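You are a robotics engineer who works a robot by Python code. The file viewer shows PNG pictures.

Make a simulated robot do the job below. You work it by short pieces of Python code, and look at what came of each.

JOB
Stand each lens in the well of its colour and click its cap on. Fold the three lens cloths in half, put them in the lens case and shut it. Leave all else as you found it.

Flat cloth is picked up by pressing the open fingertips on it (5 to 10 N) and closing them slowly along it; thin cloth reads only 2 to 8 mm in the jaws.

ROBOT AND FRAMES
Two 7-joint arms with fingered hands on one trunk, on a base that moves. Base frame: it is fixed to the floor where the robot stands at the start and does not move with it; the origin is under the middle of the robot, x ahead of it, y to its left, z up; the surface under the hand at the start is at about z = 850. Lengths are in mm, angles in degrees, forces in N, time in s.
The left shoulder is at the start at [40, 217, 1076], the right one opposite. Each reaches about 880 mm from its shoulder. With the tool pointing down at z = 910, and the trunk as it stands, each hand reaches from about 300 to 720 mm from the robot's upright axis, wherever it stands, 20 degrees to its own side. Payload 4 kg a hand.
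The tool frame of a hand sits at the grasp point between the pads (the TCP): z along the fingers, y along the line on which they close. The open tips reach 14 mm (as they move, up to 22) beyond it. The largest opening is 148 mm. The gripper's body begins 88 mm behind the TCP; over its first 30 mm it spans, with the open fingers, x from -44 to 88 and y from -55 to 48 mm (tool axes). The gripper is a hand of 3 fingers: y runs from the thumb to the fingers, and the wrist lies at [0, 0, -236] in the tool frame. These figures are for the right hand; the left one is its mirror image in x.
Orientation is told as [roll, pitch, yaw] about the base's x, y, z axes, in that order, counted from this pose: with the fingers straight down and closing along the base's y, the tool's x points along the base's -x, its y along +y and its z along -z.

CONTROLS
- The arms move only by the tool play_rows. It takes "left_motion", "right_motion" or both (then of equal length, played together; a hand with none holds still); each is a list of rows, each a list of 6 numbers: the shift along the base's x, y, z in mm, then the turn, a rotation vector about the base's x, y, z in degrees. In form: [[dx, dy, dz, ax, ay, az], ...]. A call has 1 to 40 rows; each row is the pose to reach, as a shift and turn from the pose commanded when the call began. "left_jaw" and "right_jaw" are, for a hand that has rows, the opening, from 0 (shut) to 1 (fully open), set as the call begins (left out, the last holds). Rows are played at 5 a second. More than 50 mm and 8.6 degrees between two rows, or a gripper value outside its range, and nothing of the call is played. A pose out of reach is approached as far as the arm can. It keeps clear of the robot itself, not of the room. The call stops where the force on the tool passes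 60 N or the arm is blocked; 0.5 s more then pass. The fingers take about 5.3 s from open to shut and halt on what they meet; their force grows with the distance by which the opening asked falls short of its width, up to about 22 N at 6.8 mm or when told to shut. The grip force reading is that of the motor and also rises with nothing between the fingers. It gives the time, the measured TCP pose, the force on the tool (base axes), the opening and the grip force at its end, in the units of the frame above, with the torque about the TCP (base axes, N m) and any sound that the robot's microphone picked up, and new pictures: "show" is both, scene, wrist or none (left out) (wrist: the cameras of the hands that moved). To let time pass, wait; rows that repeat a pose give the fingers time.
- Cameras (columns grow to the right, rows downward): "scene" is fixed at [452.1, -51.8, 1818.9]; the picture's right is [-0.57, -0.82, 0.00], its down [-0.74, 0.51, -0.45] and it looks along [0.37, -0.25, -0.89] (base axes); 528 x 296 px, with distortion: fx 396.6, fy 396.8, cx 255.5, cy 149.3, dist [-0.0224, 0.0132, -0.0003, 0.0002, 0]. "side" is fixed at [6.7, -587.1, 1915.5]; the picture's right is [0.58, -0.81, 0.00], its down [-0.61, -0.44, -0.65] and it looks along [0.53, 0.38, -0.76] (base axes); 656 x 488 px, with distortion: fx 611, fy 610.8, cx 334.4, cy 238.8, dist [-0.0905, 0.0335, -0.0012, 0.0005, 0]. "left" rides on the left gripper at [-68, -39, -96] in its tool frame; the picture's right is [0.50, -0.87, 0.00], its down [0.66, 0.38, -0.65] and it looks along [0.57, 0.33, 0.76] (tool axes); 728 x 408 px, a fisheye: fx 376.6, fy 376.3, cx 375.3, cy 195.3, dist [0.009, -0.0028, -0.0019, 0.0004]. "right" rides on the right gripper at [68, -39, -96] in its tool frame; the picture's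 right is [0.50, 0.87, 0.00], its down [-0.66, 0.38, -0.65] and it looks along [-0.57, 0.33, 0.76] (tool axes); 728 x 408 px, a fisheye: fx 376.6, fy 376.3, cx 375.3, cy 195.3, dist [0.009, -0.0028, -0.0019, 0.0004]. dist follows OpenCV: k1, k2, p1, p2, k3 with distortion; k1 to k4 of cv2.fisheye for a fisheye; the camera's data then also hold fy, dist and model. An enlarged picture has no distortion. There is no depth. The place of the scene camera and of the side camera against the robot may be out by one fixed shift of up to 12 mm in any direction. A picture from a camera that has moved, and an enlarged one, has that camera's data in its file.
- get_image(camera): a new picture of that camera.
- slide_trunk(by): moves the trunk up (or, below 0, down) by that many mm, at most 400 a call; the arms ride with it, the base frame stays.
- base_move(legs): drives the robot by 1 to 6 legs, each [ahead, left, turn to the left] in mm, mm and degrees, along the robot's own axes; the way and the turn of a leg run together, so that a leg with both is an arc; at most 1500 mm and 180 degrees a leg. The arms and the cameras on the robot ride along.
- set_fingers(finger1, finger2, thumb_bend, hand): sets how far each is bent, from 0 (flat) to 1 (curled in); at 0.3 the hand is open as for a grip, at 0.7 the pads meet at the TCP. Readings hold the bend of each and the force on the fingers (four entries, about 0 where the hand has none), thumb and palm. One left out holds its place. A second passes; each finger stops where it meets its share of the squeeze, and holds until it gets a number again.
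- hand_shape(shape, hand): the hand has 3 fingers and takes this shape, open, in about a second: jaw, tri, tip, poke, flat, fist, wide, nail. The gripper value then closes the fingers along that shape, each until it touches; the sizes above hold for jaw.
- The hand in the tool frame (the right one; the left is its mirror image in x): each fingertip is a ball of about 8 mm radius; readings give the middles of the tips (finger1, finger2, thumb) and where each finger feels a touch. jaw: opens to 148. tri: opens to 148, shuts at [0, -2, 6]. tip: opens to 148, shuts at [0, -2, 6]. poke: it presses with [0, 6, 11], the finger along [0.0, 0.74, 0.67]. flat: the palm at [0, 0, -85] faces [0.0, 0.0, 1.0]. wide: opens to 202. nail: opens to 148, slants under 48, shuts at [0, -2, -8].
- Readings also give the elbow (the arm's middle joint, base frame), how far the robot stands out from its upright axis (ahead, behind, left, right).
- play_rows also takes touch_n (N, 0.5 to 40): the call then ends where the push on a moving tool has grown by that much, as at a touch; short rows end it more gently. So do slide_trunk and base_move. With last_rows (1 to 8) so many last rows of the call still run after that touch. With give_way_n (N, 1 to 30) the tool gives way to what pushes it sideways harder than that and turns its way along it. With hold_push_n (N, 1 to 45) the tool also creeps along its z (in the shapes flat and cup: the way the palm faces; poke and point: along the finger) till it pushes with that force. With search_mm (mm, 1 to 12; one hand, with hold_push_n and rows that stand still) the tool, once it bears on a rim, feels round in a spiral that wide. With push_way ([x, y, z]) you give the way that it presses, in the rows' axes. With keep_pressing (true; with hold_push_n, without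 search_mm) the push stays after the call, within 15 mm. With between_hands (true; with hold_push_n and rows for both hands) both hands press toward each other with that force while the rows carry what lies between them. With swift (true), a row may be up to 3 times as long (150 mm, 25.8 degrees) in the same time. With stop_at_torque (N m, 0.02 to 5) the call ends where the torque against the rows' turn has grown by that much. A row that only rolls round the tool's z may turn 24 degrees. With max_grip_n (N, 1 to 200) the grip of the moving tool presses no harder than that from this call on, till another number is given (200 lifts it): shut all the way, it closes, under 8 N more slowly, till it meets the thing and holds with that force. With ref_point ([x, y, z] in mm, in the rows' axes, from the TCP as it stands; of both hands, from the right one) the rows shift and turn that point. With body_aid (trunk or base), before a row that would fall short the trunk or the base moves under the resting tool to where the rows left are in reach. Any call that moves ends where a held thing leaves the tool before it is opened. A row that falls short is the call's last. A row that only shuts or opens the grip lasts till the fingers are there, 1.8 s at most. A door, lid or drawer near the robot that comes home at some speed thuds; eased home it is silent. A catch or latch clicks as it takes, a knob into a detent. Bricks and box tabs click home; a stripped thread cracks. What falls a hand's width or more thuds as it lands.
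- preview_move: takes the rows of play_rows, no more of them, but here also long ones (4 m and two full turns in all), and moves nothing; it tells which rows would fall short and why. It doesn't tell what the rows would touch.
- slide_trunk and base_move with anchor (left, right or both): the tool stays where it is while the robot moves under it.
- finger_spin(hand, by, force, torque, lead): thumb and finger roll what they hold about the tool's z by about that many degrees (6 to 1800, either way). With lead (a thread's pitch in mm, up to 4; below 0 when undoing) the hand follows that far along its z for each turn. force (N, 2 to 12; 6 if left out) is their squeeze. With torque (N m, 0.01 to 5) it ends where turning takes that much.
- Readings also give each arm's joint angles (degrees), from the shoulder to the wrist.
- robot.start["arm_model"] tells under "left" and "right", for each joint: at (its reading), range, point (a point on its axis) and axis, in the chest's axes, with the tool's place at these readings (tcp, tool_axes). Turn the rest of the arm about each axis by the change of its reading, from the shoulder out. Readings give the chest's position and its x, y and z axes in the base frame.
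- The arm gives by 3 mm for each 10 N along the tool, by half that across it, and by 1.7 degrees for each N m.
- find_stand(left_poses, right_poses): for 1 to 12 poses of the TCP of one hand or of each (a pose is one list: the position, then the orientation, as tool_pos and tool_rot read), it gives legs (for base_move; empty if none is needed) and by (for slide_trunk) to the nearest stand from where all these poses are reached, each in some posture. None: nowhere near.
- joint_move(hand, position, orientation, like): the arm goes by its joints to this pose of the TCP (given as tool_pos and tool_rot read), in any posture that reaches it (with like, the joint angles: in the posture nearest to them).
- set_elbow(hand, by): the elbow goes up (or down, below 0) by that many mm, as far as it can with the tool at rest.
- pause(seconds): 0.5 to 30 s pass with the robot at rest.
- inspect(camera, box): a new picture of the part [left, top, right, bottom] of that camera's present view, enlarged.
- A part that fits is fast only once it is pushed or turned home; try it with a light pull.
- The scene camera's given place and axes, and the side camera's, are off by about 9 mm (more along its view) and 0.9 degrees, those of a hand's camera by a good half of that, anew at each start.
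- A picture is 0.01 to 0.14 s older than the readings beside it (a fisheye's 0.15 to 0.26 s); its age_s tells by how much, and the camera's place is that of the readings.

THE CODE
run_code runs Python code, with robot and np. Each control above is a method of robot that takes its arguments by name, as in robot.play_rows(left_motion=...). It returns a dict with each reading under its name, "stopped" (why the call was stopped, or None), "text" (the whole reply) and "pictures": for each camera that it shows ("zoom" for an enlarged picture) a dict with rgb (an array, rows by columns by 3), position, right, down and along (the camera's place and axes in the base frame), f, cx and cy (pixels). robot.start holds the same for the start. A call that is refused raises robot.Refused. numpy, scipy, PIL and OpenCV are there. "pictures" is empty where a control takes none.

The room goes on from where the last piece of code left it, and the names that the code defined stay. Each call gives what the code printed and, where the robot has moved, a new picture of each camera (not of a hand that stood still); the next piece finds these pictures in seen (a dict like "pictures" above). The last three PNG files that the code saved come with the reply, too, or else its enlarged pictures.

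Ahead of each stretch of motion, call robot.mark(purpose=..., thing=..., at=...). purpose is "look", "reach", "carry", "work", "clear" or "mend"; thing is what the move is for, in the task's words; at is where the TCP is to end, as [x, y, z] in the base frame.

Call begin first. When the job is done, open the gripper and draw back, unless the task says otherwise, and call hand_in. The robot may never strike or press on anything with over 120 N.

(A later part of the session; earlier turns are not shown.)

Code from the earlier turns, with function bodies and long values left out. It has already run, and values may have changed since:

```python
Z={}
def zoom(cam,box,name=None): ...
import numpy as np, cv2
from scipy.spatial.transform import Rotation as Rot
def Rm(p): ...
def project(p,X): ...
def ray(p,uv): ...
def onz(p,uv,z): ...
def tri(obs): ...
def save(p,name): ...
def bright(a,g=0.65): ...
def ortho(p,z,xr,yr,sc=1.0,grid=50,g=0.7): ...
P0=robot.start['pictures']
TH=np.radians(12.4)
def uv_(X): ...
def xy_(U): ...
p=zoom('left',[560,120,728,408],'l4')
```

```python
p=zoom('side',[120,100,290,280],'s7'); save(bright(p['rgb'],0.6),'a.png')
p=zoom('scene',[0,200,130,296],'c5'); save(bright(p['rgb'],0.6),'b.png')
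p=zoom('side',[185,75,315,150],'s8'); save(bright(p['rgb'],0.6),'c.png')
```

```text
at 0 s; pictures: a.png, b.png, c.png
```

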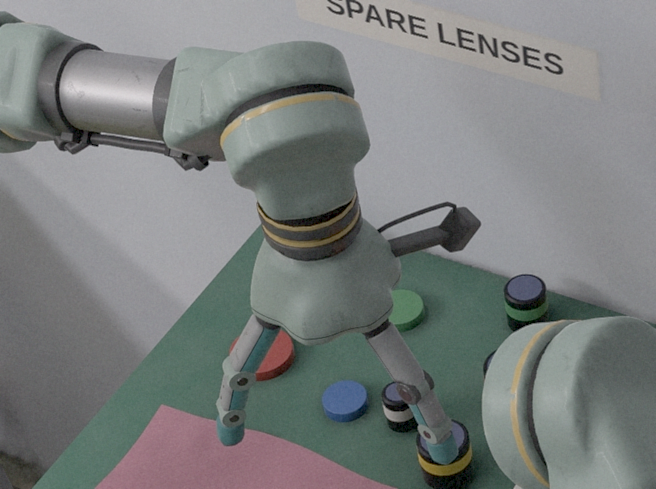

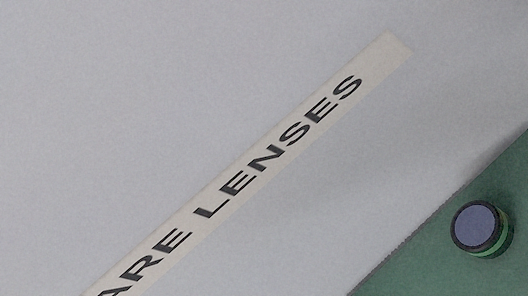

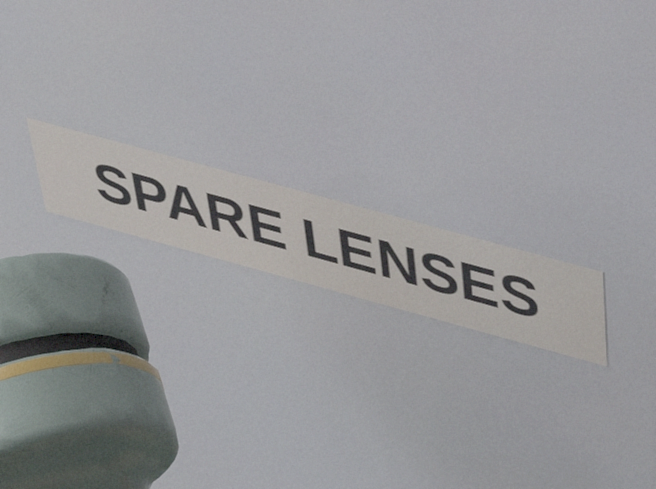

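```python
for a,b in [((390,31),(603,271)),((413,52),(607,367)),((210,218),(308,254))]:
    X,e=tri([(Z['c5'],a),(Z['s8'],b)]);print(X.round(1),uv_(X).round(1),e)
print('back edge',uv_(onz(Z['c5'],[(528,127),(346,296)],850)).round(1),uv_(onz(Z['r1'],[(25,448),(475,522)],850)).round(1),uv_(onz(Z['l1'],[(104,339),(111,0)],850)).round(1))
def circ(C,r,n=72):
    a=np.linspace(0,2*np.pi,n,endpoint=False);return np.c_[C[0]+r*np.cos(a),C[1]+r*np.sin(a),np.full(n,C[2])]
def draw(im,p,P,col=(255,0,0),closed=True,sc=1):
    uv=(project(p,P)+0.5)*sc-0.5
    cv2.polylines(im,[np.round(uv*16).astype(np.int32)],closed,col,1,cv2.LINE_AA,4)
im=cv2.resize(bright(Z['s7']['rgb']),None,fx=2,fy=2,interpolation=cv2.INTER_CUBIC)
T=np.array([452.5,14.5,1083.7])
for h,r in [(90,48),(136,35),(185,35),(236,48)]:
    draw(im,Z['s7'],circ(T+[0,0,h],r),sc=2)
for t in robot.start['left_fingertips']:
    X=T+np.array([-t[0],t[1],-t[2]]);u=project(Z['s7'],X)[0]*2;cv2.circle(im,tuple(int(a) for a in u),3,(255,255,0),-1)
u=project(Z['s7'],P0['left']['position'])[0]*2;cv2.circle(im,tuple(int(a) for a in u),3,(255,255,0),-1)
save(im,'a.png')
```

```text
[ 781.    44.6 1141.3] [[ 772.3 -124.2 1141.3]] [1.4, 1.4]
[ 785.2   46.8 1088. ] [[ 777.  -122.9 1088. ]] [2.7, 2.7]
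[ 753.7  182.9 1104.9] [[ 775.4   16.8 1104.9]] [2.9, 2.9]
back edge [[ 775.4 -142.   850. ]
 [ 777.5   34.9  850. ]] [[ 778.6 -165.2  850. ]
 [ 775.3  128.2  850. ]] [[776.1 244.1 850. ]
 [776.4  71.4 850. ]]
at 0 s; pictures: a.png
```

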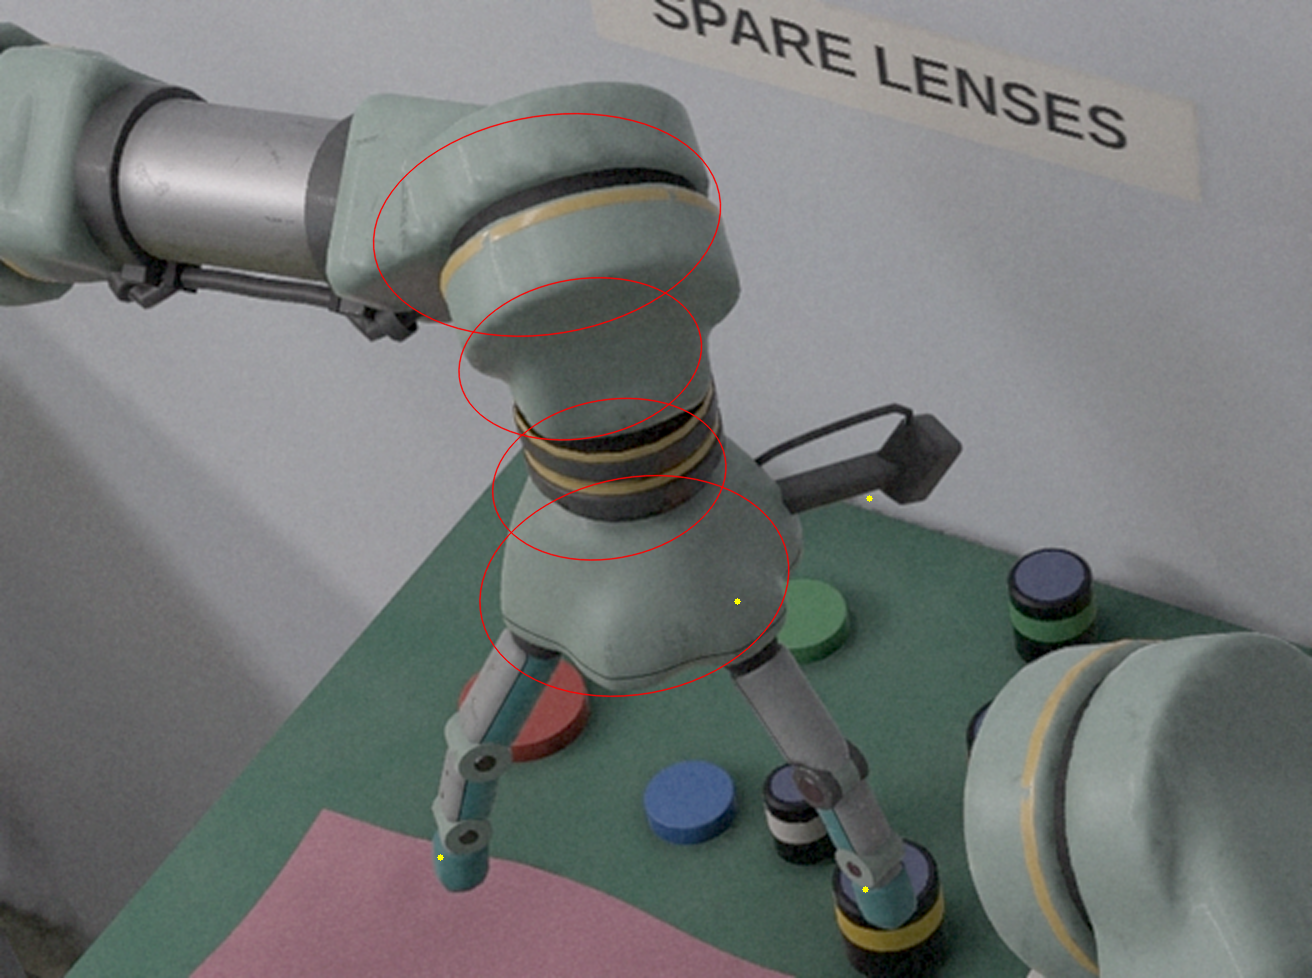

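```python
R0=np.diag([-1.,1,-1])
def rpy2R(r): return Rot.from_euler('xyz',r,degrees=True).as_matrix()@R0
def R2rpy(R): return Rot.from_matrix(R@R0.T).as_euler('xyz',degrees=True)
def rv(v): return Rot.from_rotvec(np.radians(v)).as_matrix()
UU=xy_([1,0,0])[0];VV=xy_([0,1,0])[0];ZZ=np.array([0,0,1.])
def TR(psit,tilt=0,side=0):
    "tool down, yaw psit in the table frame; tilt>0: fingers lean towards the wall; side>0: fingers lean to +v"
    return rv(UU*side)@rv(-VV*tilt)@rpy2R([0,0,psit+np.degrees(TH)])
def W(u,v,z): return xy_([u,v,z])[0]
ST={'r':robot.start}
def pose(h,r=None):
    r=r or ST['r'];return np.array(r[h+'_tool_pos'],float),rpy2R(r[h+'_tool_rot'])
def row(p0,Ra,p,R): return [float(x) for x in np.r_[p-p0,np.degrees(Rot.from_matrix(R@Ra.T).as_rotvec())]]
p0,Ra=pose('left')
hd=-32.6;org=W(-15,-195,0);Rh=rv([0,0,-hd])
tg=[(641,-100,895,0),(659,-239,905,0),(731,-63,890,8),(659,-379,905,8),(715,155,890,6),(579,-254,905,6),(590,-13,880,0),(578,-359,900,0),(604,141,865,0),(721,-136,865,4),(555,-153,865,0),(659,-379,980,0)]
rows=[row(p0,Ra,Rh@(W(u,v,z)-org),Rh@TR(-90,t)) for u,v,z,t in tg]
print(robot.preview_move(left_motion=rows)['text'])
print(org)
```

```text
Traceback (most recent call last):
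  File "code13", line 19, in <module>
    print(robot.preview_move(left_motion=rows)['text'])
          ~~~~~~~~~~~~~~~~~~^^^^^^^^^^^^^^^^^^
Refused: row 12 goes too far
at 0 s; pictures: scene, side
```

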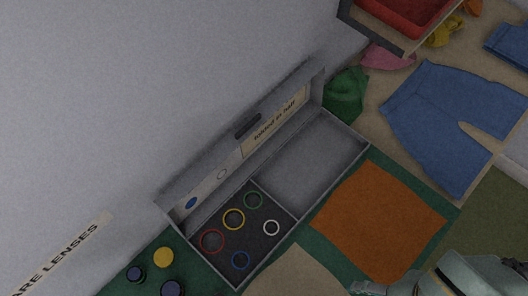

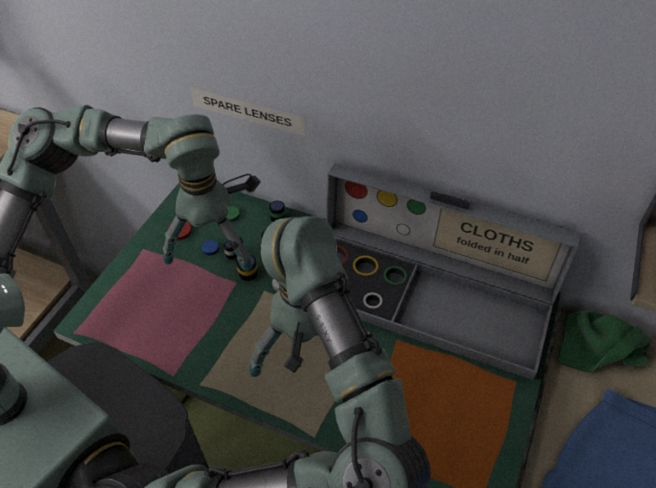

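```python
print(robot.preview_move(left_motion=rows[:6])['text'])
print(robot.preview_move(left_motion=rows[6:])['text'])
print(org)
```

```text
left hand would fall short: row 5, 6 (row 5: joint 3, 7 at its end (1 is at the shoulder); short by 169.0 mm and 1.0 degrees; another posture of the arm reaches the last pose; with body_aid the robot looks for a place from which the rows are in reach)
left fingertips at the last pose, as now bent (base frame): [[540.0, 359.0, 905.0], [439.0, 459.0, 904.0], [403.0, 322.0, 892.0]]
left hand would fall short: row 3 (row 3: joint 7 at its end (1 is at the shoulder); short by 36.0 mm and 0.0 degrees; another posture of the arm reaches the last pose; with body_aid the robot looks for a place from which the rows are in reach)
left fingertips at the last pose, as now bent (base frame): [[685.0, 326.0, 975.0], [584.0, 427.0, 975.0], [547.0, 290.0, 975.0]]
[  27.22330462 -193.67212418    0.        ]
at 0 s; pictures: scene, side
```

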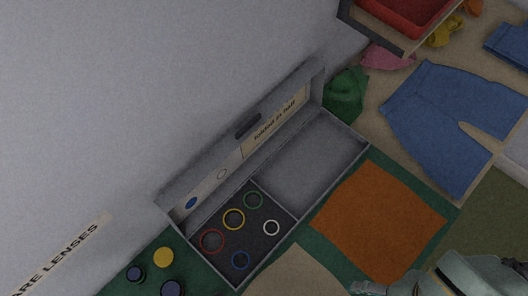

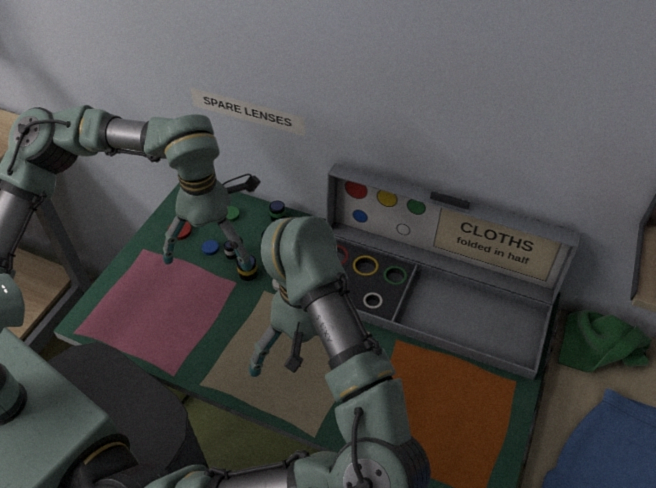

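```python
def pv(tg,psit=150,phi=45,ov=-195):
    hd=12.4-phi;org=W(-15,ov,0);Rh=rv([0,0,-hd])
    rows=[row(p0,Ra,Rh@(W(480,-250,1000)-org),Rh@TR(psit-100,0))]+[row(p0,Ra,Rh@(W(u,v,z)-org),Rh@TR(psit,t)) for u,v,z,t in tg]
    print(robot.preview_move(left_motion=rows)['text'])
pv(tg[:6]);pv(tg[6:])
```

```text
left hand would fall short: row 2, 3, 4, 5, 6, 7 (row 2: joint 3, 7 at its end (1 is at the shoulder); short by 83.0 mm and 88.0 degrees; another posture of the arm reaches the last pose; with body_aid the robot looks for a place from which the rows are in reach)
left fingertips at the last pose, as now bent (base frame): [[403.0, 322.0, 892.0], [540.0, 359.0, 904.0], [439.0, 459.0, 905.0]]
left hand would fall short: row 2, 3, 4, 5, 6, 7 (row 2: joint 3, 7 at its end (1 is at the shoulder); short by 106.0 mm and 95.0 degrees; another posture of the arm reaches the last pose; with body_aid the robot looks for a place from which the rows are in reach)
left fingertips at the last pose, as now bent (base frame): [[547.0, 290.0, 975.0], [685.0, 326.0, 975.0], [584.0, 427.0, 975.0]]
at 0 s; pictures: scene, side
```

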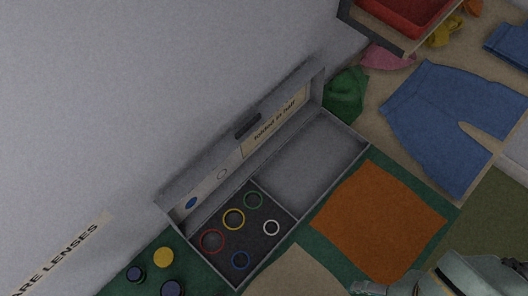

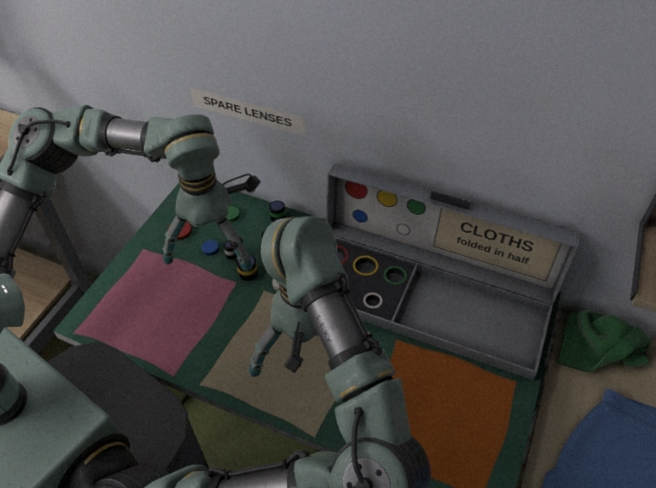

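```python
from scipy.optimize import least_squares
AM=robot.start['arm_model']
def fk(h,q,full=False):
    m=AM[h];Rr=np.eye(3);t=np.zeros(3);pts=[]
    for i in range(7):
        P=np.array(m['point'][i]);a=np.array(m['axis'][i]);a=a/np.linalg.norm(a)
        pts.append(Rr@P+t)
        Ri=rv(a*(q[i]-m['at'][i]));t=t+Rr@(P-Ri@P);Rr=Rr@Ri
    p=Rr@np.array(m['tcp'])+t;Rt=Rr@np.array(m['tool_axes']).T
    return (p,Rt,np.array(pts)) if full else (p,Rt)
def ik(h,p,R,q0,w=0.02):
    rg=np.array(AM[h]['range'])
    def f(q):
        a,b=fk(h,q);return np.r_[a-p,3*np.degrees(Rot.from_matrix(b@R.T).as_rotvec()),w*(q-q0)]
    s=least_squares(f,np.clip(q0,rg[:,0]+3.1,rg[:,1]-3.1),bounds=(rg[:,0]+3,rg[:,1]-3));return s.x,np.linalg.norm(s.fun[:6])
def unwrap_rows(rows):
    out=[];prev=np.zeros(3)
    for r in rows:
        v=np.array(r[3:]);n=np.linalg.norm(v)
        if n>1e-6:
            alt=v/n*(n-360)
            if np.linalg.norm(alt-prev)<np.linalg.norm(v-prev): v=alt
        out.append(list(r[:3])+[float(x) for x in v]);prev=v
    return out
def pv(tg,psit=150,phi=45,ov=-195,mid=-100):
    hd=12.4-phi;org=W(-15,ov,0);Rh=rv([0,0,-hd])
    ps=[(Rh@(W(480,-250,1000)-org),Rh@TR(psit+mid,0))]+[(Rh@(W(u,v,z)-org),Rh@TR(psit,t)) for u,v,z,t in tg]
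    rows=unwrap_rows([row(p0,Ra,a,b) for a,b in ps])
    print(robot.preview_move(left_motion=rows)['text'])
    q=np.array(AM['left']['at']);ch=np.array([4.3,-1.3,1075.6])
    pa,Rb=p0,Ra
    for a,b in ps:
        dv=Rot.from_matrix(b@Rb.T).as_rotvec()
        for s in np.linspace(0.2,1,5):
            q,e=ik('left',pa+(a-pa)*s-ch,Rot.from_rotvec(dv*s).as_matrix()@Rb,q)
        pa,Rb=a,b
        print(q.round(),round(e,1),fk('left',q,True)[2][3].round())
pv(tg[:6]);pv(tg[6:])
```

```text
every row is in reach
left fingertips at the last pose, as now bent (base frame): [[403.0, 322.0, 892.0], [540.0, 359.0, 904.0], [439.0, 459.0, 905.0]]
[ 118.   61.  -95.  117. -114.  127.   17.] 0.0 [214. 524.  95.]
[ 105.   81.  -98.   96. -128.  120.   79.] 0.0 [118. 574.  19.]
[ 101.   61.  -96.   83. -124.  117.   88.] 0.0 [236. 523.  38.]
[ 104.   79.  -98.   80. -130.  110.   70.] 0.0 [130. 572.  19.]
[  98.   42.  -94.   72. -129.  112.   98.] 0.0 [325. 439.  41.]
[ 104.   96.  -91.   67. -138.  118.   35.] 0.0 [ 26. 584.  -3.]
[  98.   64.  -89.  108. -130.  119.  108.] 0.0 [221. 533.  28.]
every row is in reach
left fingertips at the last pose, as now bent (base frame): [[547.0, 290.0, 975.0], [685.0, 327.0, 975.0], [584.0, 427.0, 975.0]]
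[ 118.   61.  -95.  117. -114.  127.   17.] 0.0 [214. 524.  95.]
[ 113.   97. -103.  109. -134.  126.   72.] 0.0 [ 22. 584. -13.]
[ 101.   47.  -97.   88. -119.  112.  110.] 0.0 [302. 465.  49.]
[  98.  110.  -90.   94. -134.  122.   47.] 0.0 [-60. 571. -13.]
[  96.   71.  -94.   77. -127.  109.   76.] 0.0 [183. 553.  14.]
[  95.   80.  -91.  116. -125.  114.  103.] 0.0 [127. 573.   8.]
[ 106.   36.  -97.   56. -124.  125.   81.] 0.0 [335. 411.  86.]
at 0 s; pictures: scene, side
```

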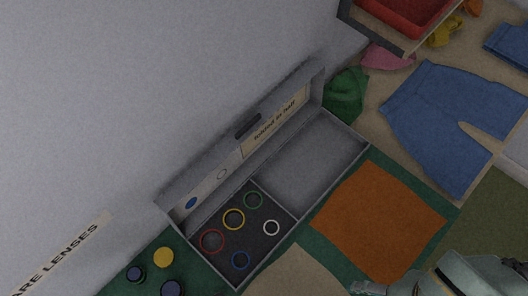

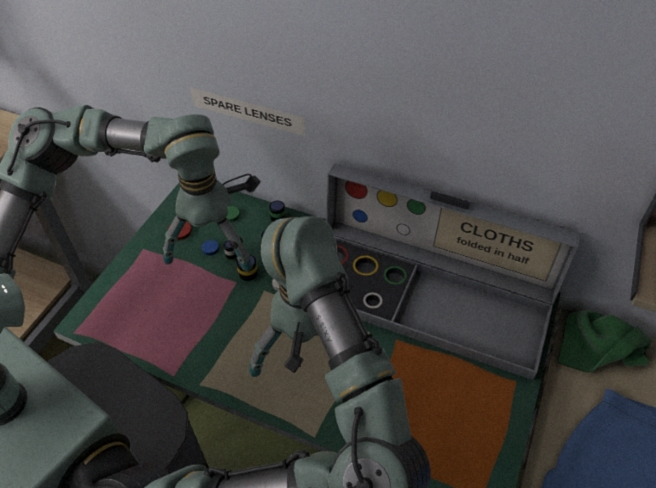

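```python
robot.mark(purpose='reach',thing='red lens',at=[float(x) for x in W(315,-505,1084)])
r=robot.base_move(legs=[[27.5,-194.6,0],[0,0,-32.4]]);ST['r']=r
print(r['text'])
```

```text
time: 3.3
left_tool_pos: [421.8, -416.2, 1083.6]
left_tool_rot: [0.1, 0.1, -31.6]
left_contact_force: [-0.3, -0.2, -0.2]
left_ft_torque: [0.03, -0.06, -0.01]
left_gripper_width: 147.9
left_finger_force: 0.0
left_shape: jaw
left_bend: [0.3, 0.3, 0.3]
left_finger forces: [0.0, 0.0, 0.0, 0.0, 0.0, 0.0]
left_fingertips: [[-71.8, 41.1, 5.7], [70.9, 41.3, 6.2], [-0.4, -81.9, 5.4]]
left_joint angles: [122.8, 13.3, -92.8, 85.5, -99.5, 120.0, -57.4]
left_elbow: [465.0, -142.0, 1272.0]
right_tool_pos: [196.5, -611.2, 1111.5]
right_tool_rot: [0.1, 0.2, -31.7]
right_contact_force: [0.1, 0.3, 0.1]
right_ft_torque: [-0.04, 0.01, 0.0]
right_gripper_width: 147.9
right_finger_force: 0.1
right_shape: jaw
right_bend: [0.3, 0.3, 0.3]
right_finger forces: [0.0, 0.0, 0.0, 0.0, 0.0, 0.0]
right_fingertips: [[70.8, 41.0, 6.7], [-71.4, 41.9, 5.7], [-0.3, -81.9, 6.4]]
right_joint angles: [133.9, 52.3, -94.6, 110.3, -106.1, 138.4, 100.2]
right_elbow: [-41.0, -721.0, 1246.0]
trunk travel left (down, up): [-246.0, 260.0]
robot x, y, heading: [27.9, -193.9, -31.8]
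stands out: [550.0, 280.0, 330.0, 560.0]
chest position: [31.7, -194.6, 1075.6]
chest axes: [[0.851, -0.5252, -0.0043], [0.5252, 0.851, 0.0009], [0.0032, -0.003, 1.0]]
at 3 s; pictures: scene, right, left, side
```

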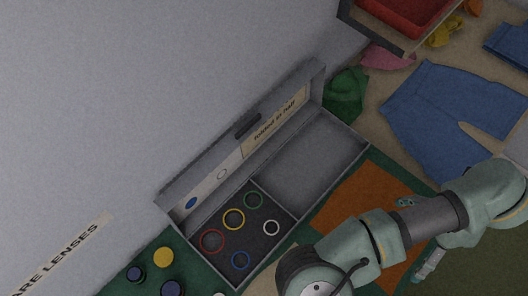

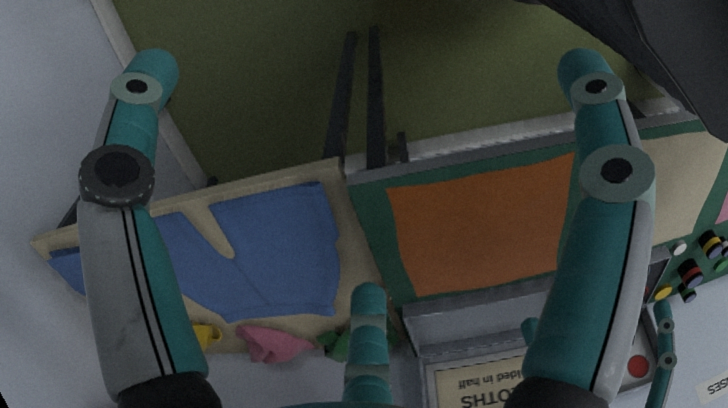

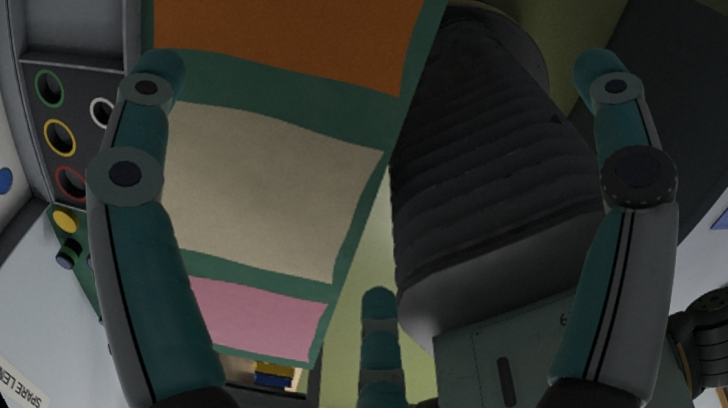

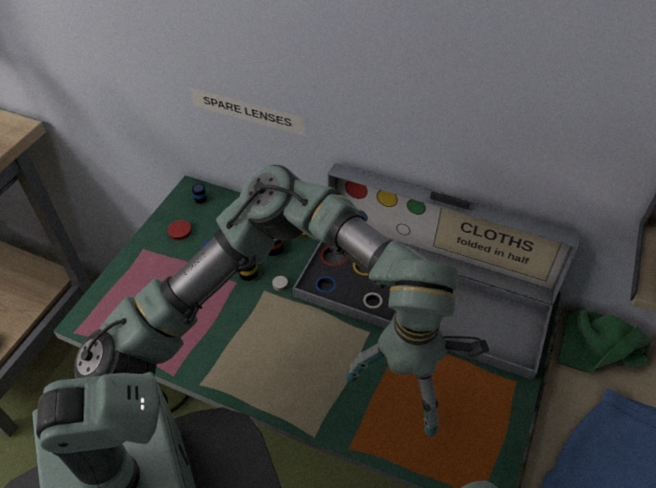

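```python
CAM={}
for k in Z: CAM[k]={'s':'side','c':'scene','r':'right','l':'left'}[k[0]]
def zoom(cam,box,name=None):
    r=robot.inspect(camera=cam,box=[int(b) for b in box])
    p=r['pictures']['zoom'];p['cam']=cam
    if name: Z[name]=p;CAM[name]=cam
    return p
for k in Z: Z[k]['cam']=CAM[k]
zoom('side',[260,235,400,320],'s9')
zoom('side',[160,170,270,250],'s10')
zoom('scene',[190,185,290,275],'c6')
zoom('scene',[115,235,215,296],'c7')
zoom('left',[20,60,130,200],'l5')
zoom('left',[35,190,115,280],'l6')
zoom('right',[645,220,728,310],'r6')
save(np.hstack([bright(Z['s9']['rgb']),bright(Z['s10']['rgb'])]),'a.png')
save(np.hstack([bright(Z['l5']['rgb']),bright(Z['l6']['rgb'])]),'b.png')
save(bright(Z['r6']['rgb']),'c.png')
```

```text
at 3 s; pictures: a.png, b.png, c.png
```

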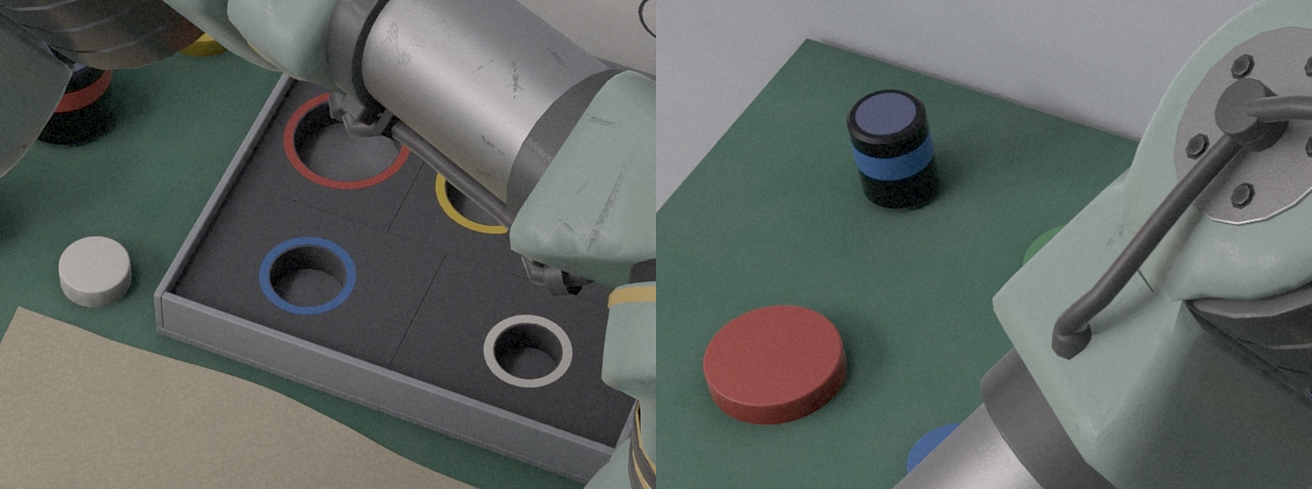

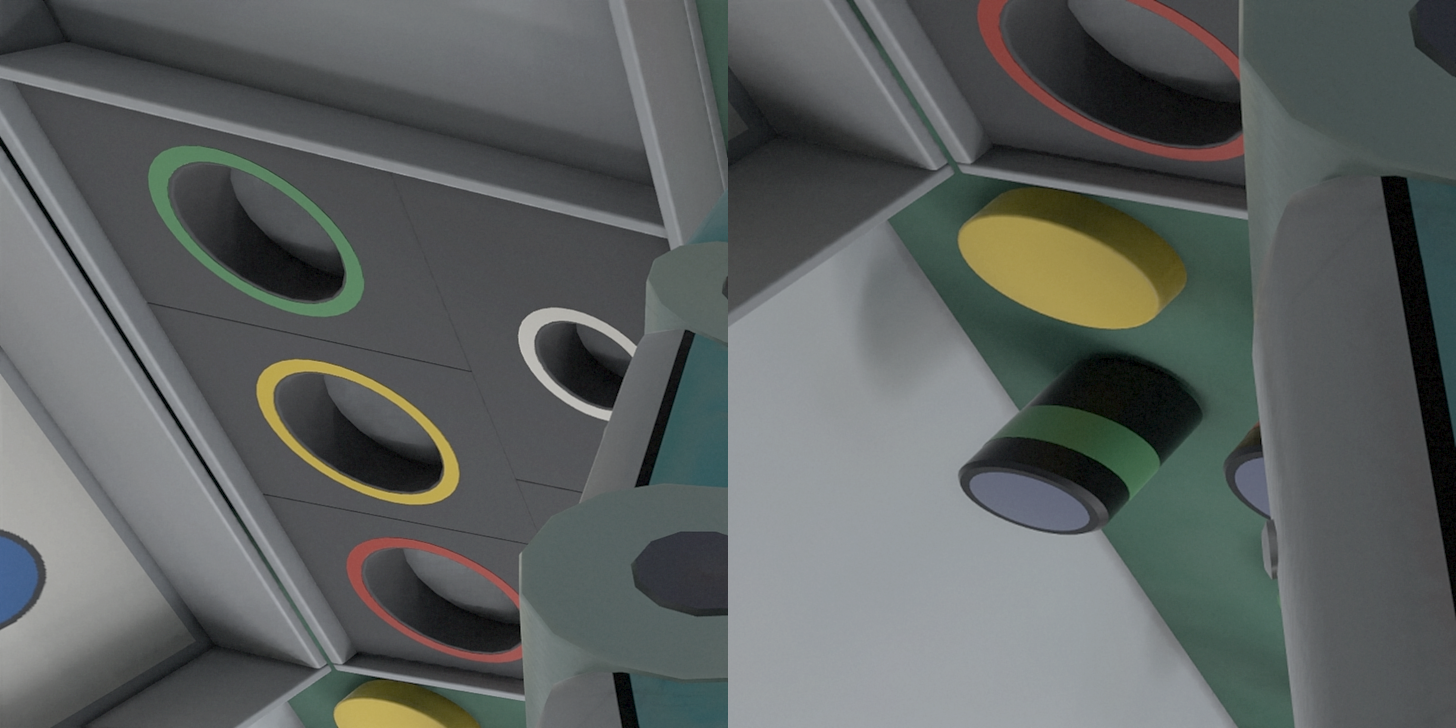

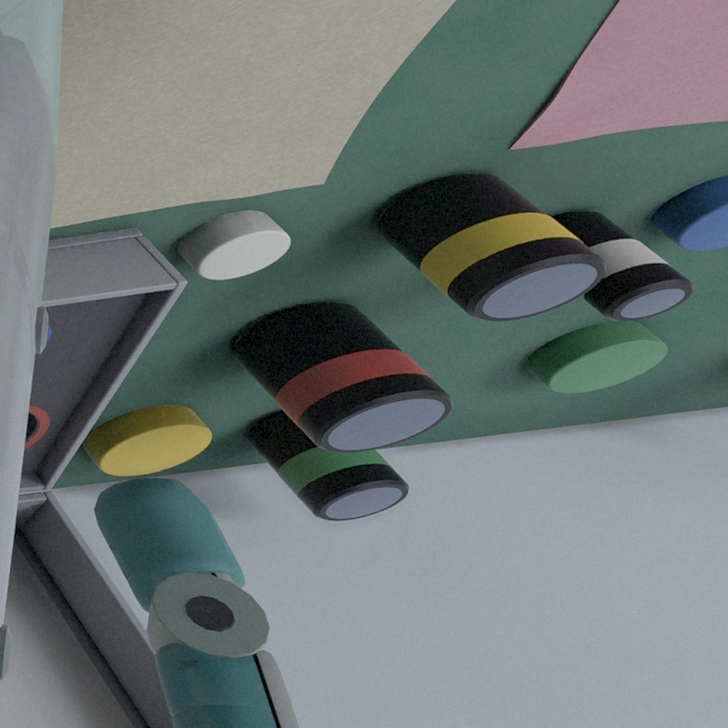

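```python
from scipy.ndimage import map_coordinates, gaussian_filter, gaussian_filter1d
CORR={c:np.zeros(6) for c in ['scene','side','left','right']}
def corr(p,C=None):
    c=(C or CORR)[p['cam']];M=Rm(p)
    Uu,_,Vt=np.linalg.svd(M);M=Uu@Vt
    q=dict(p);q['position']=np.asarray(p['position'])+c[3:]@M
    M2=rv(c[:3]).T@M;q['right'],q['down'],q['along']=M2;return q
def Vimg(p):
    if 'V' not in p: p['V']=gaussian_filter(np.asarray(p['rgb']).astype(float),(0.8,0.8,0)).max(2)
    return p['V']
def samp(p,q,P):
    uv=project(q,P.reshape(-1,3));V=Vimg(p)
    return map_coordinates(V,[uv[:,1],uv[:,0]],order=1,cval=np.nan).reshape(P.shape[:-1])
def fitc(xy):
    A=np.c_[2*xy,np.ones(len(xy))];s=np.linalg.lstsq(A,(xy**2).sum(1),rcond=None)[0];return s[:2],np.sqrt(s[2]+s[:2]@s[:2])
def find_circle(p,C,r,search=10,dr=2,sign=1,amask=None,minfrac=0.45):
    q=corr(p);C=np.array(C,float);a=np.linspace(0,2*np.pi,120,endpoint=False)
    if amask is not None: a=a[amask(a)]
    D=np.c_[np.cos(a),np.sin(a),0*a]
    if search>0:
        g=np.arange(-search,search+.01,0.8);G=np.array([(x,y,0) for x in g for y in g]);best=(-1,)
        for rr in np.arange(r-dr,r+dr+.01,0.8):
            Ds=D[::3];d=sign*(samp(p,q,C+G[:,None]+(rr-.9)*Ds)-samp(p,q,C+G[:,None]+(rr+.9)*Ds))
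            s=np.nan_to_num(np.clip(d,-20,40)).mean(1);i=s.argmax()
            if s[i]>best[0]: best=(s[i],C+G[i],rr)
        if best[0]<6: return None
        C,r=best[1],best[2]
    for win in (1.5,0.9):
        t=np.arange(-win-.6,win+.61,0.05);pr=samp(p,q,C+(r+t)[None,:,None]*D[:,None,:])
        ok=~np.isnan(pr).any(1);pr=np.nan_to_num(pr)
        g=-sign*gaussian_filter1d(pr,4,axis=1,order=1);g[:,np.abs(t)>win]=0
        i=g.argmax(1);st=g.max(1)
        if ok.sum()<10: return None
        ok&=st>0.4*np.percentile(st[ok],75)
        xy=(C+(r+t[i])[:,None]*D)[:,:2];m=ok.copy()
        for th in (0.8,0.5,0.35,0.3):
            if m.sum()<12: return None
            c,rr=fitc(xy[m]);e=np.linalg.norm(xy-c,axis=1)-rr;m=ok&(np.abs(e)<th)
        C=np.r_[c,C[2]];r=rr
    if m.sum()<minfrac*len(a): return None
    return dict(C=C,r=r,n=int(m.sum()),sd=float(e[m].std()),uv=project(q,C)[0])
F={'w_red':[695,-92,879,28.5],'w_yel':[710.4,-163.5,879,25],'w_grn':[724.8,-229,879,22.5],'w_blu':[620,-123.7,879,21],'w_wht':[642,-226.4,879,18],
   'l_red':[648.5,41,902,19],'l_yel':[561.6,45,896,16.5],'l_grn':[727,95,899,13.5],'l_wht':[579,114,890,9.5],'l_blu':[665,300,893,12]}
F={k:np.array(v,float) for k,v in F.items()}
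OB=[]
def detect(names,feats=None,search=10,dr=2.4,store=True):
    for n in names:
        p=Z[n];H,Wd=p['rgb'].shape[:2]
        for k in (feats or F):
            f=F[k];q=corr(p)
            if (f[:3]-q['position'])@q['along']<20: continue
            u=project(q,f[:3])[0]
            if not(0<u[0]<Wd and 0<u[1]<H): continue
            o=find_circle(p,f[:3],f[3],search,dr)
            if o:
                print(n,k,(o['C']-f[:3]).round(2)[:2],round(o['r'],2),o['n'],round(o['sd'],2))
                if store:
                    OB[:]=[x for x in OB if not(x['pic']==n and x['f']==k)]
                    OB.append(dict(pic=n,f=k,uv=o['uv'],n=o['n'],rr=o['r']/abs(q['position'][2]-f[2])))
detect(['c1','c6','c7','c5','s1','s5','s9','s10','r1','r2','r6','l1','l5','l6'],search=14)
```

```text
c1 w_red [ 2.86 -2.46] 30.05 113 0.14
c1 w_yel [ 3.12 -3.22] 27.13 116 0.13
c1 w_grn [ 3.2  -4.26] 24.46 109 0.14
c1 w_blu [ 2.16 -2.34] 21.91 115 0.14
c1 w_wht [ 2.67 -3.77] 19.6 118 0.14
c1 l_red [ 1.47 -1.84] 20.25 74 0.14
c1 l_grn [ 2.15 -4.72] 14.59 111 0.13
c6 w_red [ 2.76 -2.52] 30.05 120 0.11
c6 w_yel [ 3.03 -3.25] 27.11 120 0.11
c6 w_grn [ 3.07 -4.29] 24.48 119 0.12
c6 w_blu [ 2.06 -2.34] 21.9 120 0.11
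c6 w_wht [ 2.63 -3.8 ] 19.61 120 0.1
c7 l_red [ 1.09 -1.86] 20.24 82 0.06
c7 l_grn [ 1.81 -4.8 ] 14.58 120 0.05
c5 l_grn [ 2.09 -4.76] 14.57 118 0.1
s1 l_yel [-1.38  0.24] 17.46 57 0.11
s1 l_grn [-1.91  0.03] 14.57 111 0.13
s1 l_wht [-0.74 -3.24] 9.7 68 0.12
s5 w_yel [1.61 2.21] 27.08 120 0.09
s5 w_grn [2.25 1.62] 24.4 120 0.11
s5 w_wht [2.22 1.57] 19.56 120 0.07
s9 w_red [0.63 2.55] 29.95 80 0.11
s9 w_blu [0.67 2.34] 21.84 120 0.08
s9 w_wht [2.17 1.51] 19.56 120 0.07
s10 l_blu [-0.54 -9.92] 12.1 120 0.06
r1 l_red [-0.24  2.19] 20.06 119 0.11
r1 l_yel [ 0.12 -0.94] 17.22 120 0.08
r1 l_grn [-3.6  -4.08] 14.3 116 0.13
r1 l_wht [ 1.11 -5.01] 9.72 119 0.1
r2 w_red [-0.78  1.78] 29.55 84 0.14
r2 w_yel [-0.17  2.56] 26.73 116 0.11
r2 w_grn [0.26 2.98] 24.07 119 0.11
r2 w_blu [-0.15  2.07] 21.5 118 0.1
r2 w_wht [0.9  2.96] 19.28 120 0.08
r6 l_red [ -8.69 -13.09] 19.76 110 0.12
r6 l_yel [ -6.1  -13.76] 17.0 119 0.12
r6 l_wht [ -5.37 -18.36] 9.58 117 0.1
l1 l_wht [-4.14  6.25] 9.85 120 0.05
l1 l_blu [-1.94  4.36] 12.35 120 0.1
l5 w_red [ 1.1  10.23] 30.3 91 0.16
l5 w_yel [1.75 9.07] 27.27 120 0.16
l5 w_grn [2.12 8.08] 24.49 120 0.11
l5 w_wht [1.42 7.14] 19.7 84 0.08
l6 w_red [ 1.14 10.21] 30.39 58 0.14
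l6 l_grn [ 0.24 13.2 ] 14.95 120 0.15
at 3 s; pictures: none, as the robot has not moved
```

```python
from scipy.spatial.transform import Slerp
def dense(p0,Ra,wps,blend=30):
    P=[p0]+[np.array(w[0],float) for w in wps];Rs=[Ra]+[w[1] for w in wps]
    L=[np.linalg.norm(P[i+1]-P[i]) for i in range(len(wps))]
    pts=[];ts=[]
    def add(p,t): pts.append(p);ts.append(t)
    cur=P[0];tc=0.
    for i in range(1,len(P)):
        if i<len(P)-1:
            b=wps[i-1][2] if len(wps[i-1])>2 else blend
            f0=min(b/max(L[i-1],1e-6),0.5 if i>1 else 0.9);f1=min(b/max(L[i],1e-6),0.5 if i<len(P)-2 else 0.9)
            A=P[i]+(P[i-1]-P[i])*f0;B=P[i]+(P[i+1]-P[i])*f1;tA=i-f0;tB=i+f1
            for s in np.linspace(0,1,40,endpoint=False): add(cur+(A-cur)*s,tc+(tA-tc)*s)
            for s in np.linspace(0,1,30,endpoint=False): add((1-s)**2*A+2*s*(1-s)*P[i]+s*s*B,(1-s)**2*tA+2*s*(1-s)*i+s*s*tB)
            cur=B;tc=tB
        else:
            for s in np.linspace(0,1,41): add(cur+(P[i]-cur)*s,tc+(i-tc)*s)
    Rd=Slerp(np.arange(len(P)),Rot.from_matrix(np.array(Rs)))(np.clip(ts,0,len(P)-1))
    return np.array(pts),Rd
def clock(pts,Rd,v,w):
    dp=np.linalg.norm(np.diff(pts,axis=0),axis=1);da=np.degrees((Rd[1:]*Rd[:-1].inv()).magnitude())
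    return np.r_[0,np.cumsum(np.maximum(np.maximum(dp/v,da/w),1e-9))]
def ease(n,ramp):
    t=np.arange(1,n+1)-0.5;sp=np.minimum(1,np.minimum(t,n-t)/max(ramp,1e-6));return np.cumsum(sp)/sp.sum(),sp.sum()
def mkrows(h,wps,v=40,w=8,blend=30,ramp=2,n=None):
    p0,Ra=pose(h);pts,Rd=dense(p0,Ra,wps,blend);c=clock(pts,Rd,v,w)
    if n is None:
        n=1
        while ease(n,ramp)[1]<c[-1]: n+=1
    s=ease(n,ramp)[0]*c[-1];s=np.clip(s,0,c[-1])
    Pp=np.c_[[np.interp(s,c,pts[:,k]) for k in range(3)]].T;Rr=Slerp(c,Rd)(s).as_matrix()
    return unwrap_rows([row(p0,Ra,a,b) for a,b in zip(Pp,Rr)])
def brief(r,hs=('left',)):
    if r.get('stopped'): print('STOPPED',r['stopped'])
    for h in hs:
        p,R=pose(h,r);zt=R[:,2]
        print(h,'t',r['time'],'uvz',uv_(p)[0].round(1),'rot',r[h+'_tool_rot'],'F',r[h+'_contact_force'],'T',r[h+'_ft_torque'],'w',r[h+'_gripper_width'],'grip',r[h+'_finger_force'])
        print('  tips',r[h+'_fingertips'],'ff',r[h+'_finger forces'],'q',r[h+'_joint angles'])
    known=('tool_pos','tool_rot','contact_force','ft_torque','gripper_width','finger_force','shape','bend','finger forces','fingertips','joint angles','elbow')
    for k in r:
        if k in('stopped','text','time','pictures','trunk travel left (down, up)','robot x, y, heading','stands out','chest position','chest axes'): continue
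        if any(k==a+'_'+b for a in('left','right') for b in known): continue
        print('  ',k,':',r[k])
def go(h,wps,jaw=None,v=40,w=8,blend=30,ramp=2,hold=0,quiet=False,**kw):
    rows=mkrows(h,wps,v,w,blend,ramp);rows+= [rows[-1]]*hold
    a={h+'_motion':rows}
    if jaw is not None: a[h+'_jaw']=float(np.clip(jaw/148.,0,1))
    r=robot.play_rows(**a,**kw);ST['r']=r
    if not quiet: brief(r,(h,))
    return r
def mark(purpose,thing,p): robot.mark(purpose=purpose,thing=thing,at=[float(x) for x in p])
mark('reach','red lens',[648.5,41,890])
r=go('left',[(W(420,-380,1060),TR(30)),(W(525,-235,1020),TR(105))],jaw=66,blend=60)
zoom('left',[0,0,250,250],'l7');
```

```text
left t 8.5 uvz [ 524.4 -233.6 1021.4] rot [0.2, -0.1, 117.3] F [-0.3, -0.1, -1.0] T [0.01, -0.05, 0.0] w 66.1 grip 0.1
  tips [[-35.6, 20.0, 6.8], [34.5, 20.0, 6.3], [0.6, -41.4, 6.5]] ff [0.0, 0.0, 0.0, 0.1, 0.0, 0.0] q [121.0, 61.6, -96.4, 107.8, -118.1, 132.9, 58.2]
   left joints allow a turn about the tool's z of : [230.0, -130.0]
at 8 s; pictures: scene, left, side, 048_zoom.png
```

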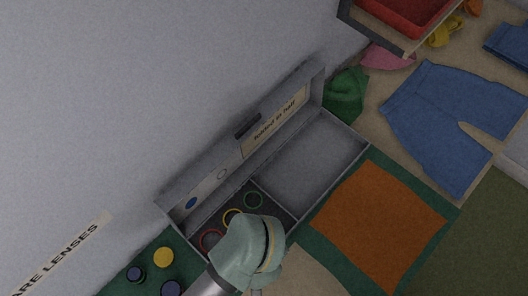

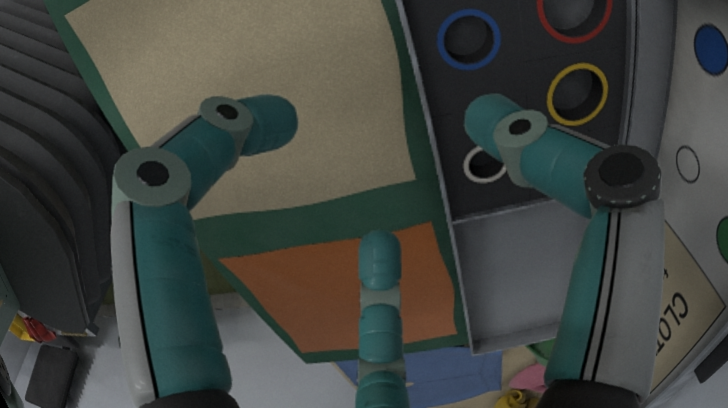

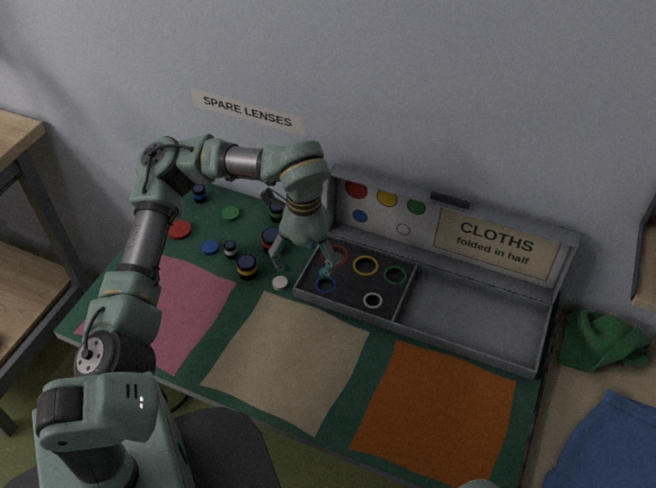

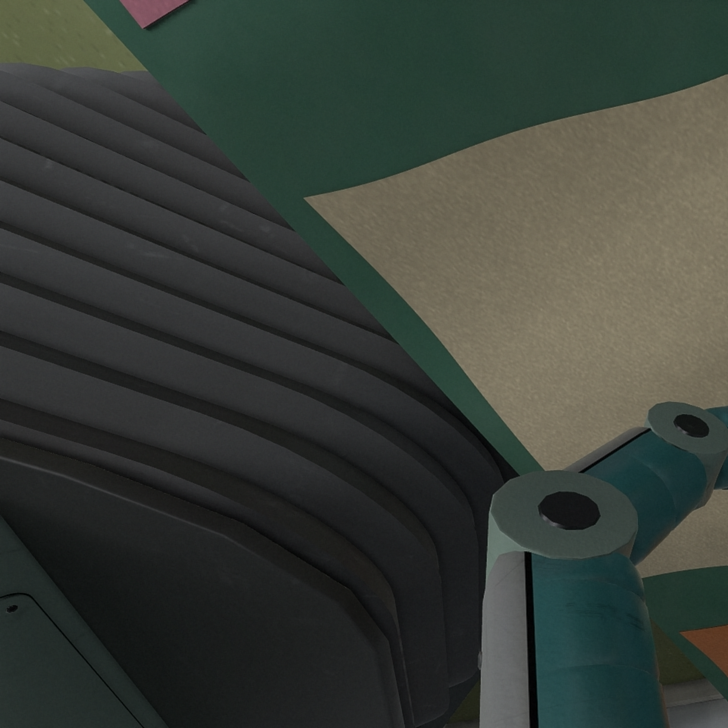

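```python
p=zoom('left',[425,0,625,195],'l7')
zoom('side',[190,195,295,295],'s11');zoom('side',[305,235,415,320],'s12');zoom('side',[262,175,345,275],'s13')
detect(['l7','s11','s12'],search=10)
save(bright(Z['l7']['rgb']),'a.png');save(np.hstack([bright(Z['s11']['rgb']),bright(Z['s13']['rgb'])]),'b.png')
```

```text
l7 w_red [ 1.61 10.47] 29.4 79 0.05
l7 w_yel [ 2.41 11.38] 26.61 120 0.07
l7 w_blu [ 2.8  10.32] 21.52 120 0.04
l7 w_wht [ 4.15 10.88] 19.3 75 0.06
s11 l_red [-0.56  4.17] 20.18 81 0.07
s11 l_yel [-1.35  0.13] 17.35 120 0.07
s11 l_wht [-0.62 -3.47] 9.79 120 0.06
s12 w_red [0.66 2.58] 29.95 88 0.1
s12 w_yel [1.58 2.22] 27.03 120 0.06
s12 w_grn [2.22 1.66] 24.35 120 0.09
s12 w_blu [0.72 2.41] 21.82 105 0.06
s12 w_wht [2.18 1.59] 19.53 120 0.05
at 8 s; pictures: a.png, b.png
```

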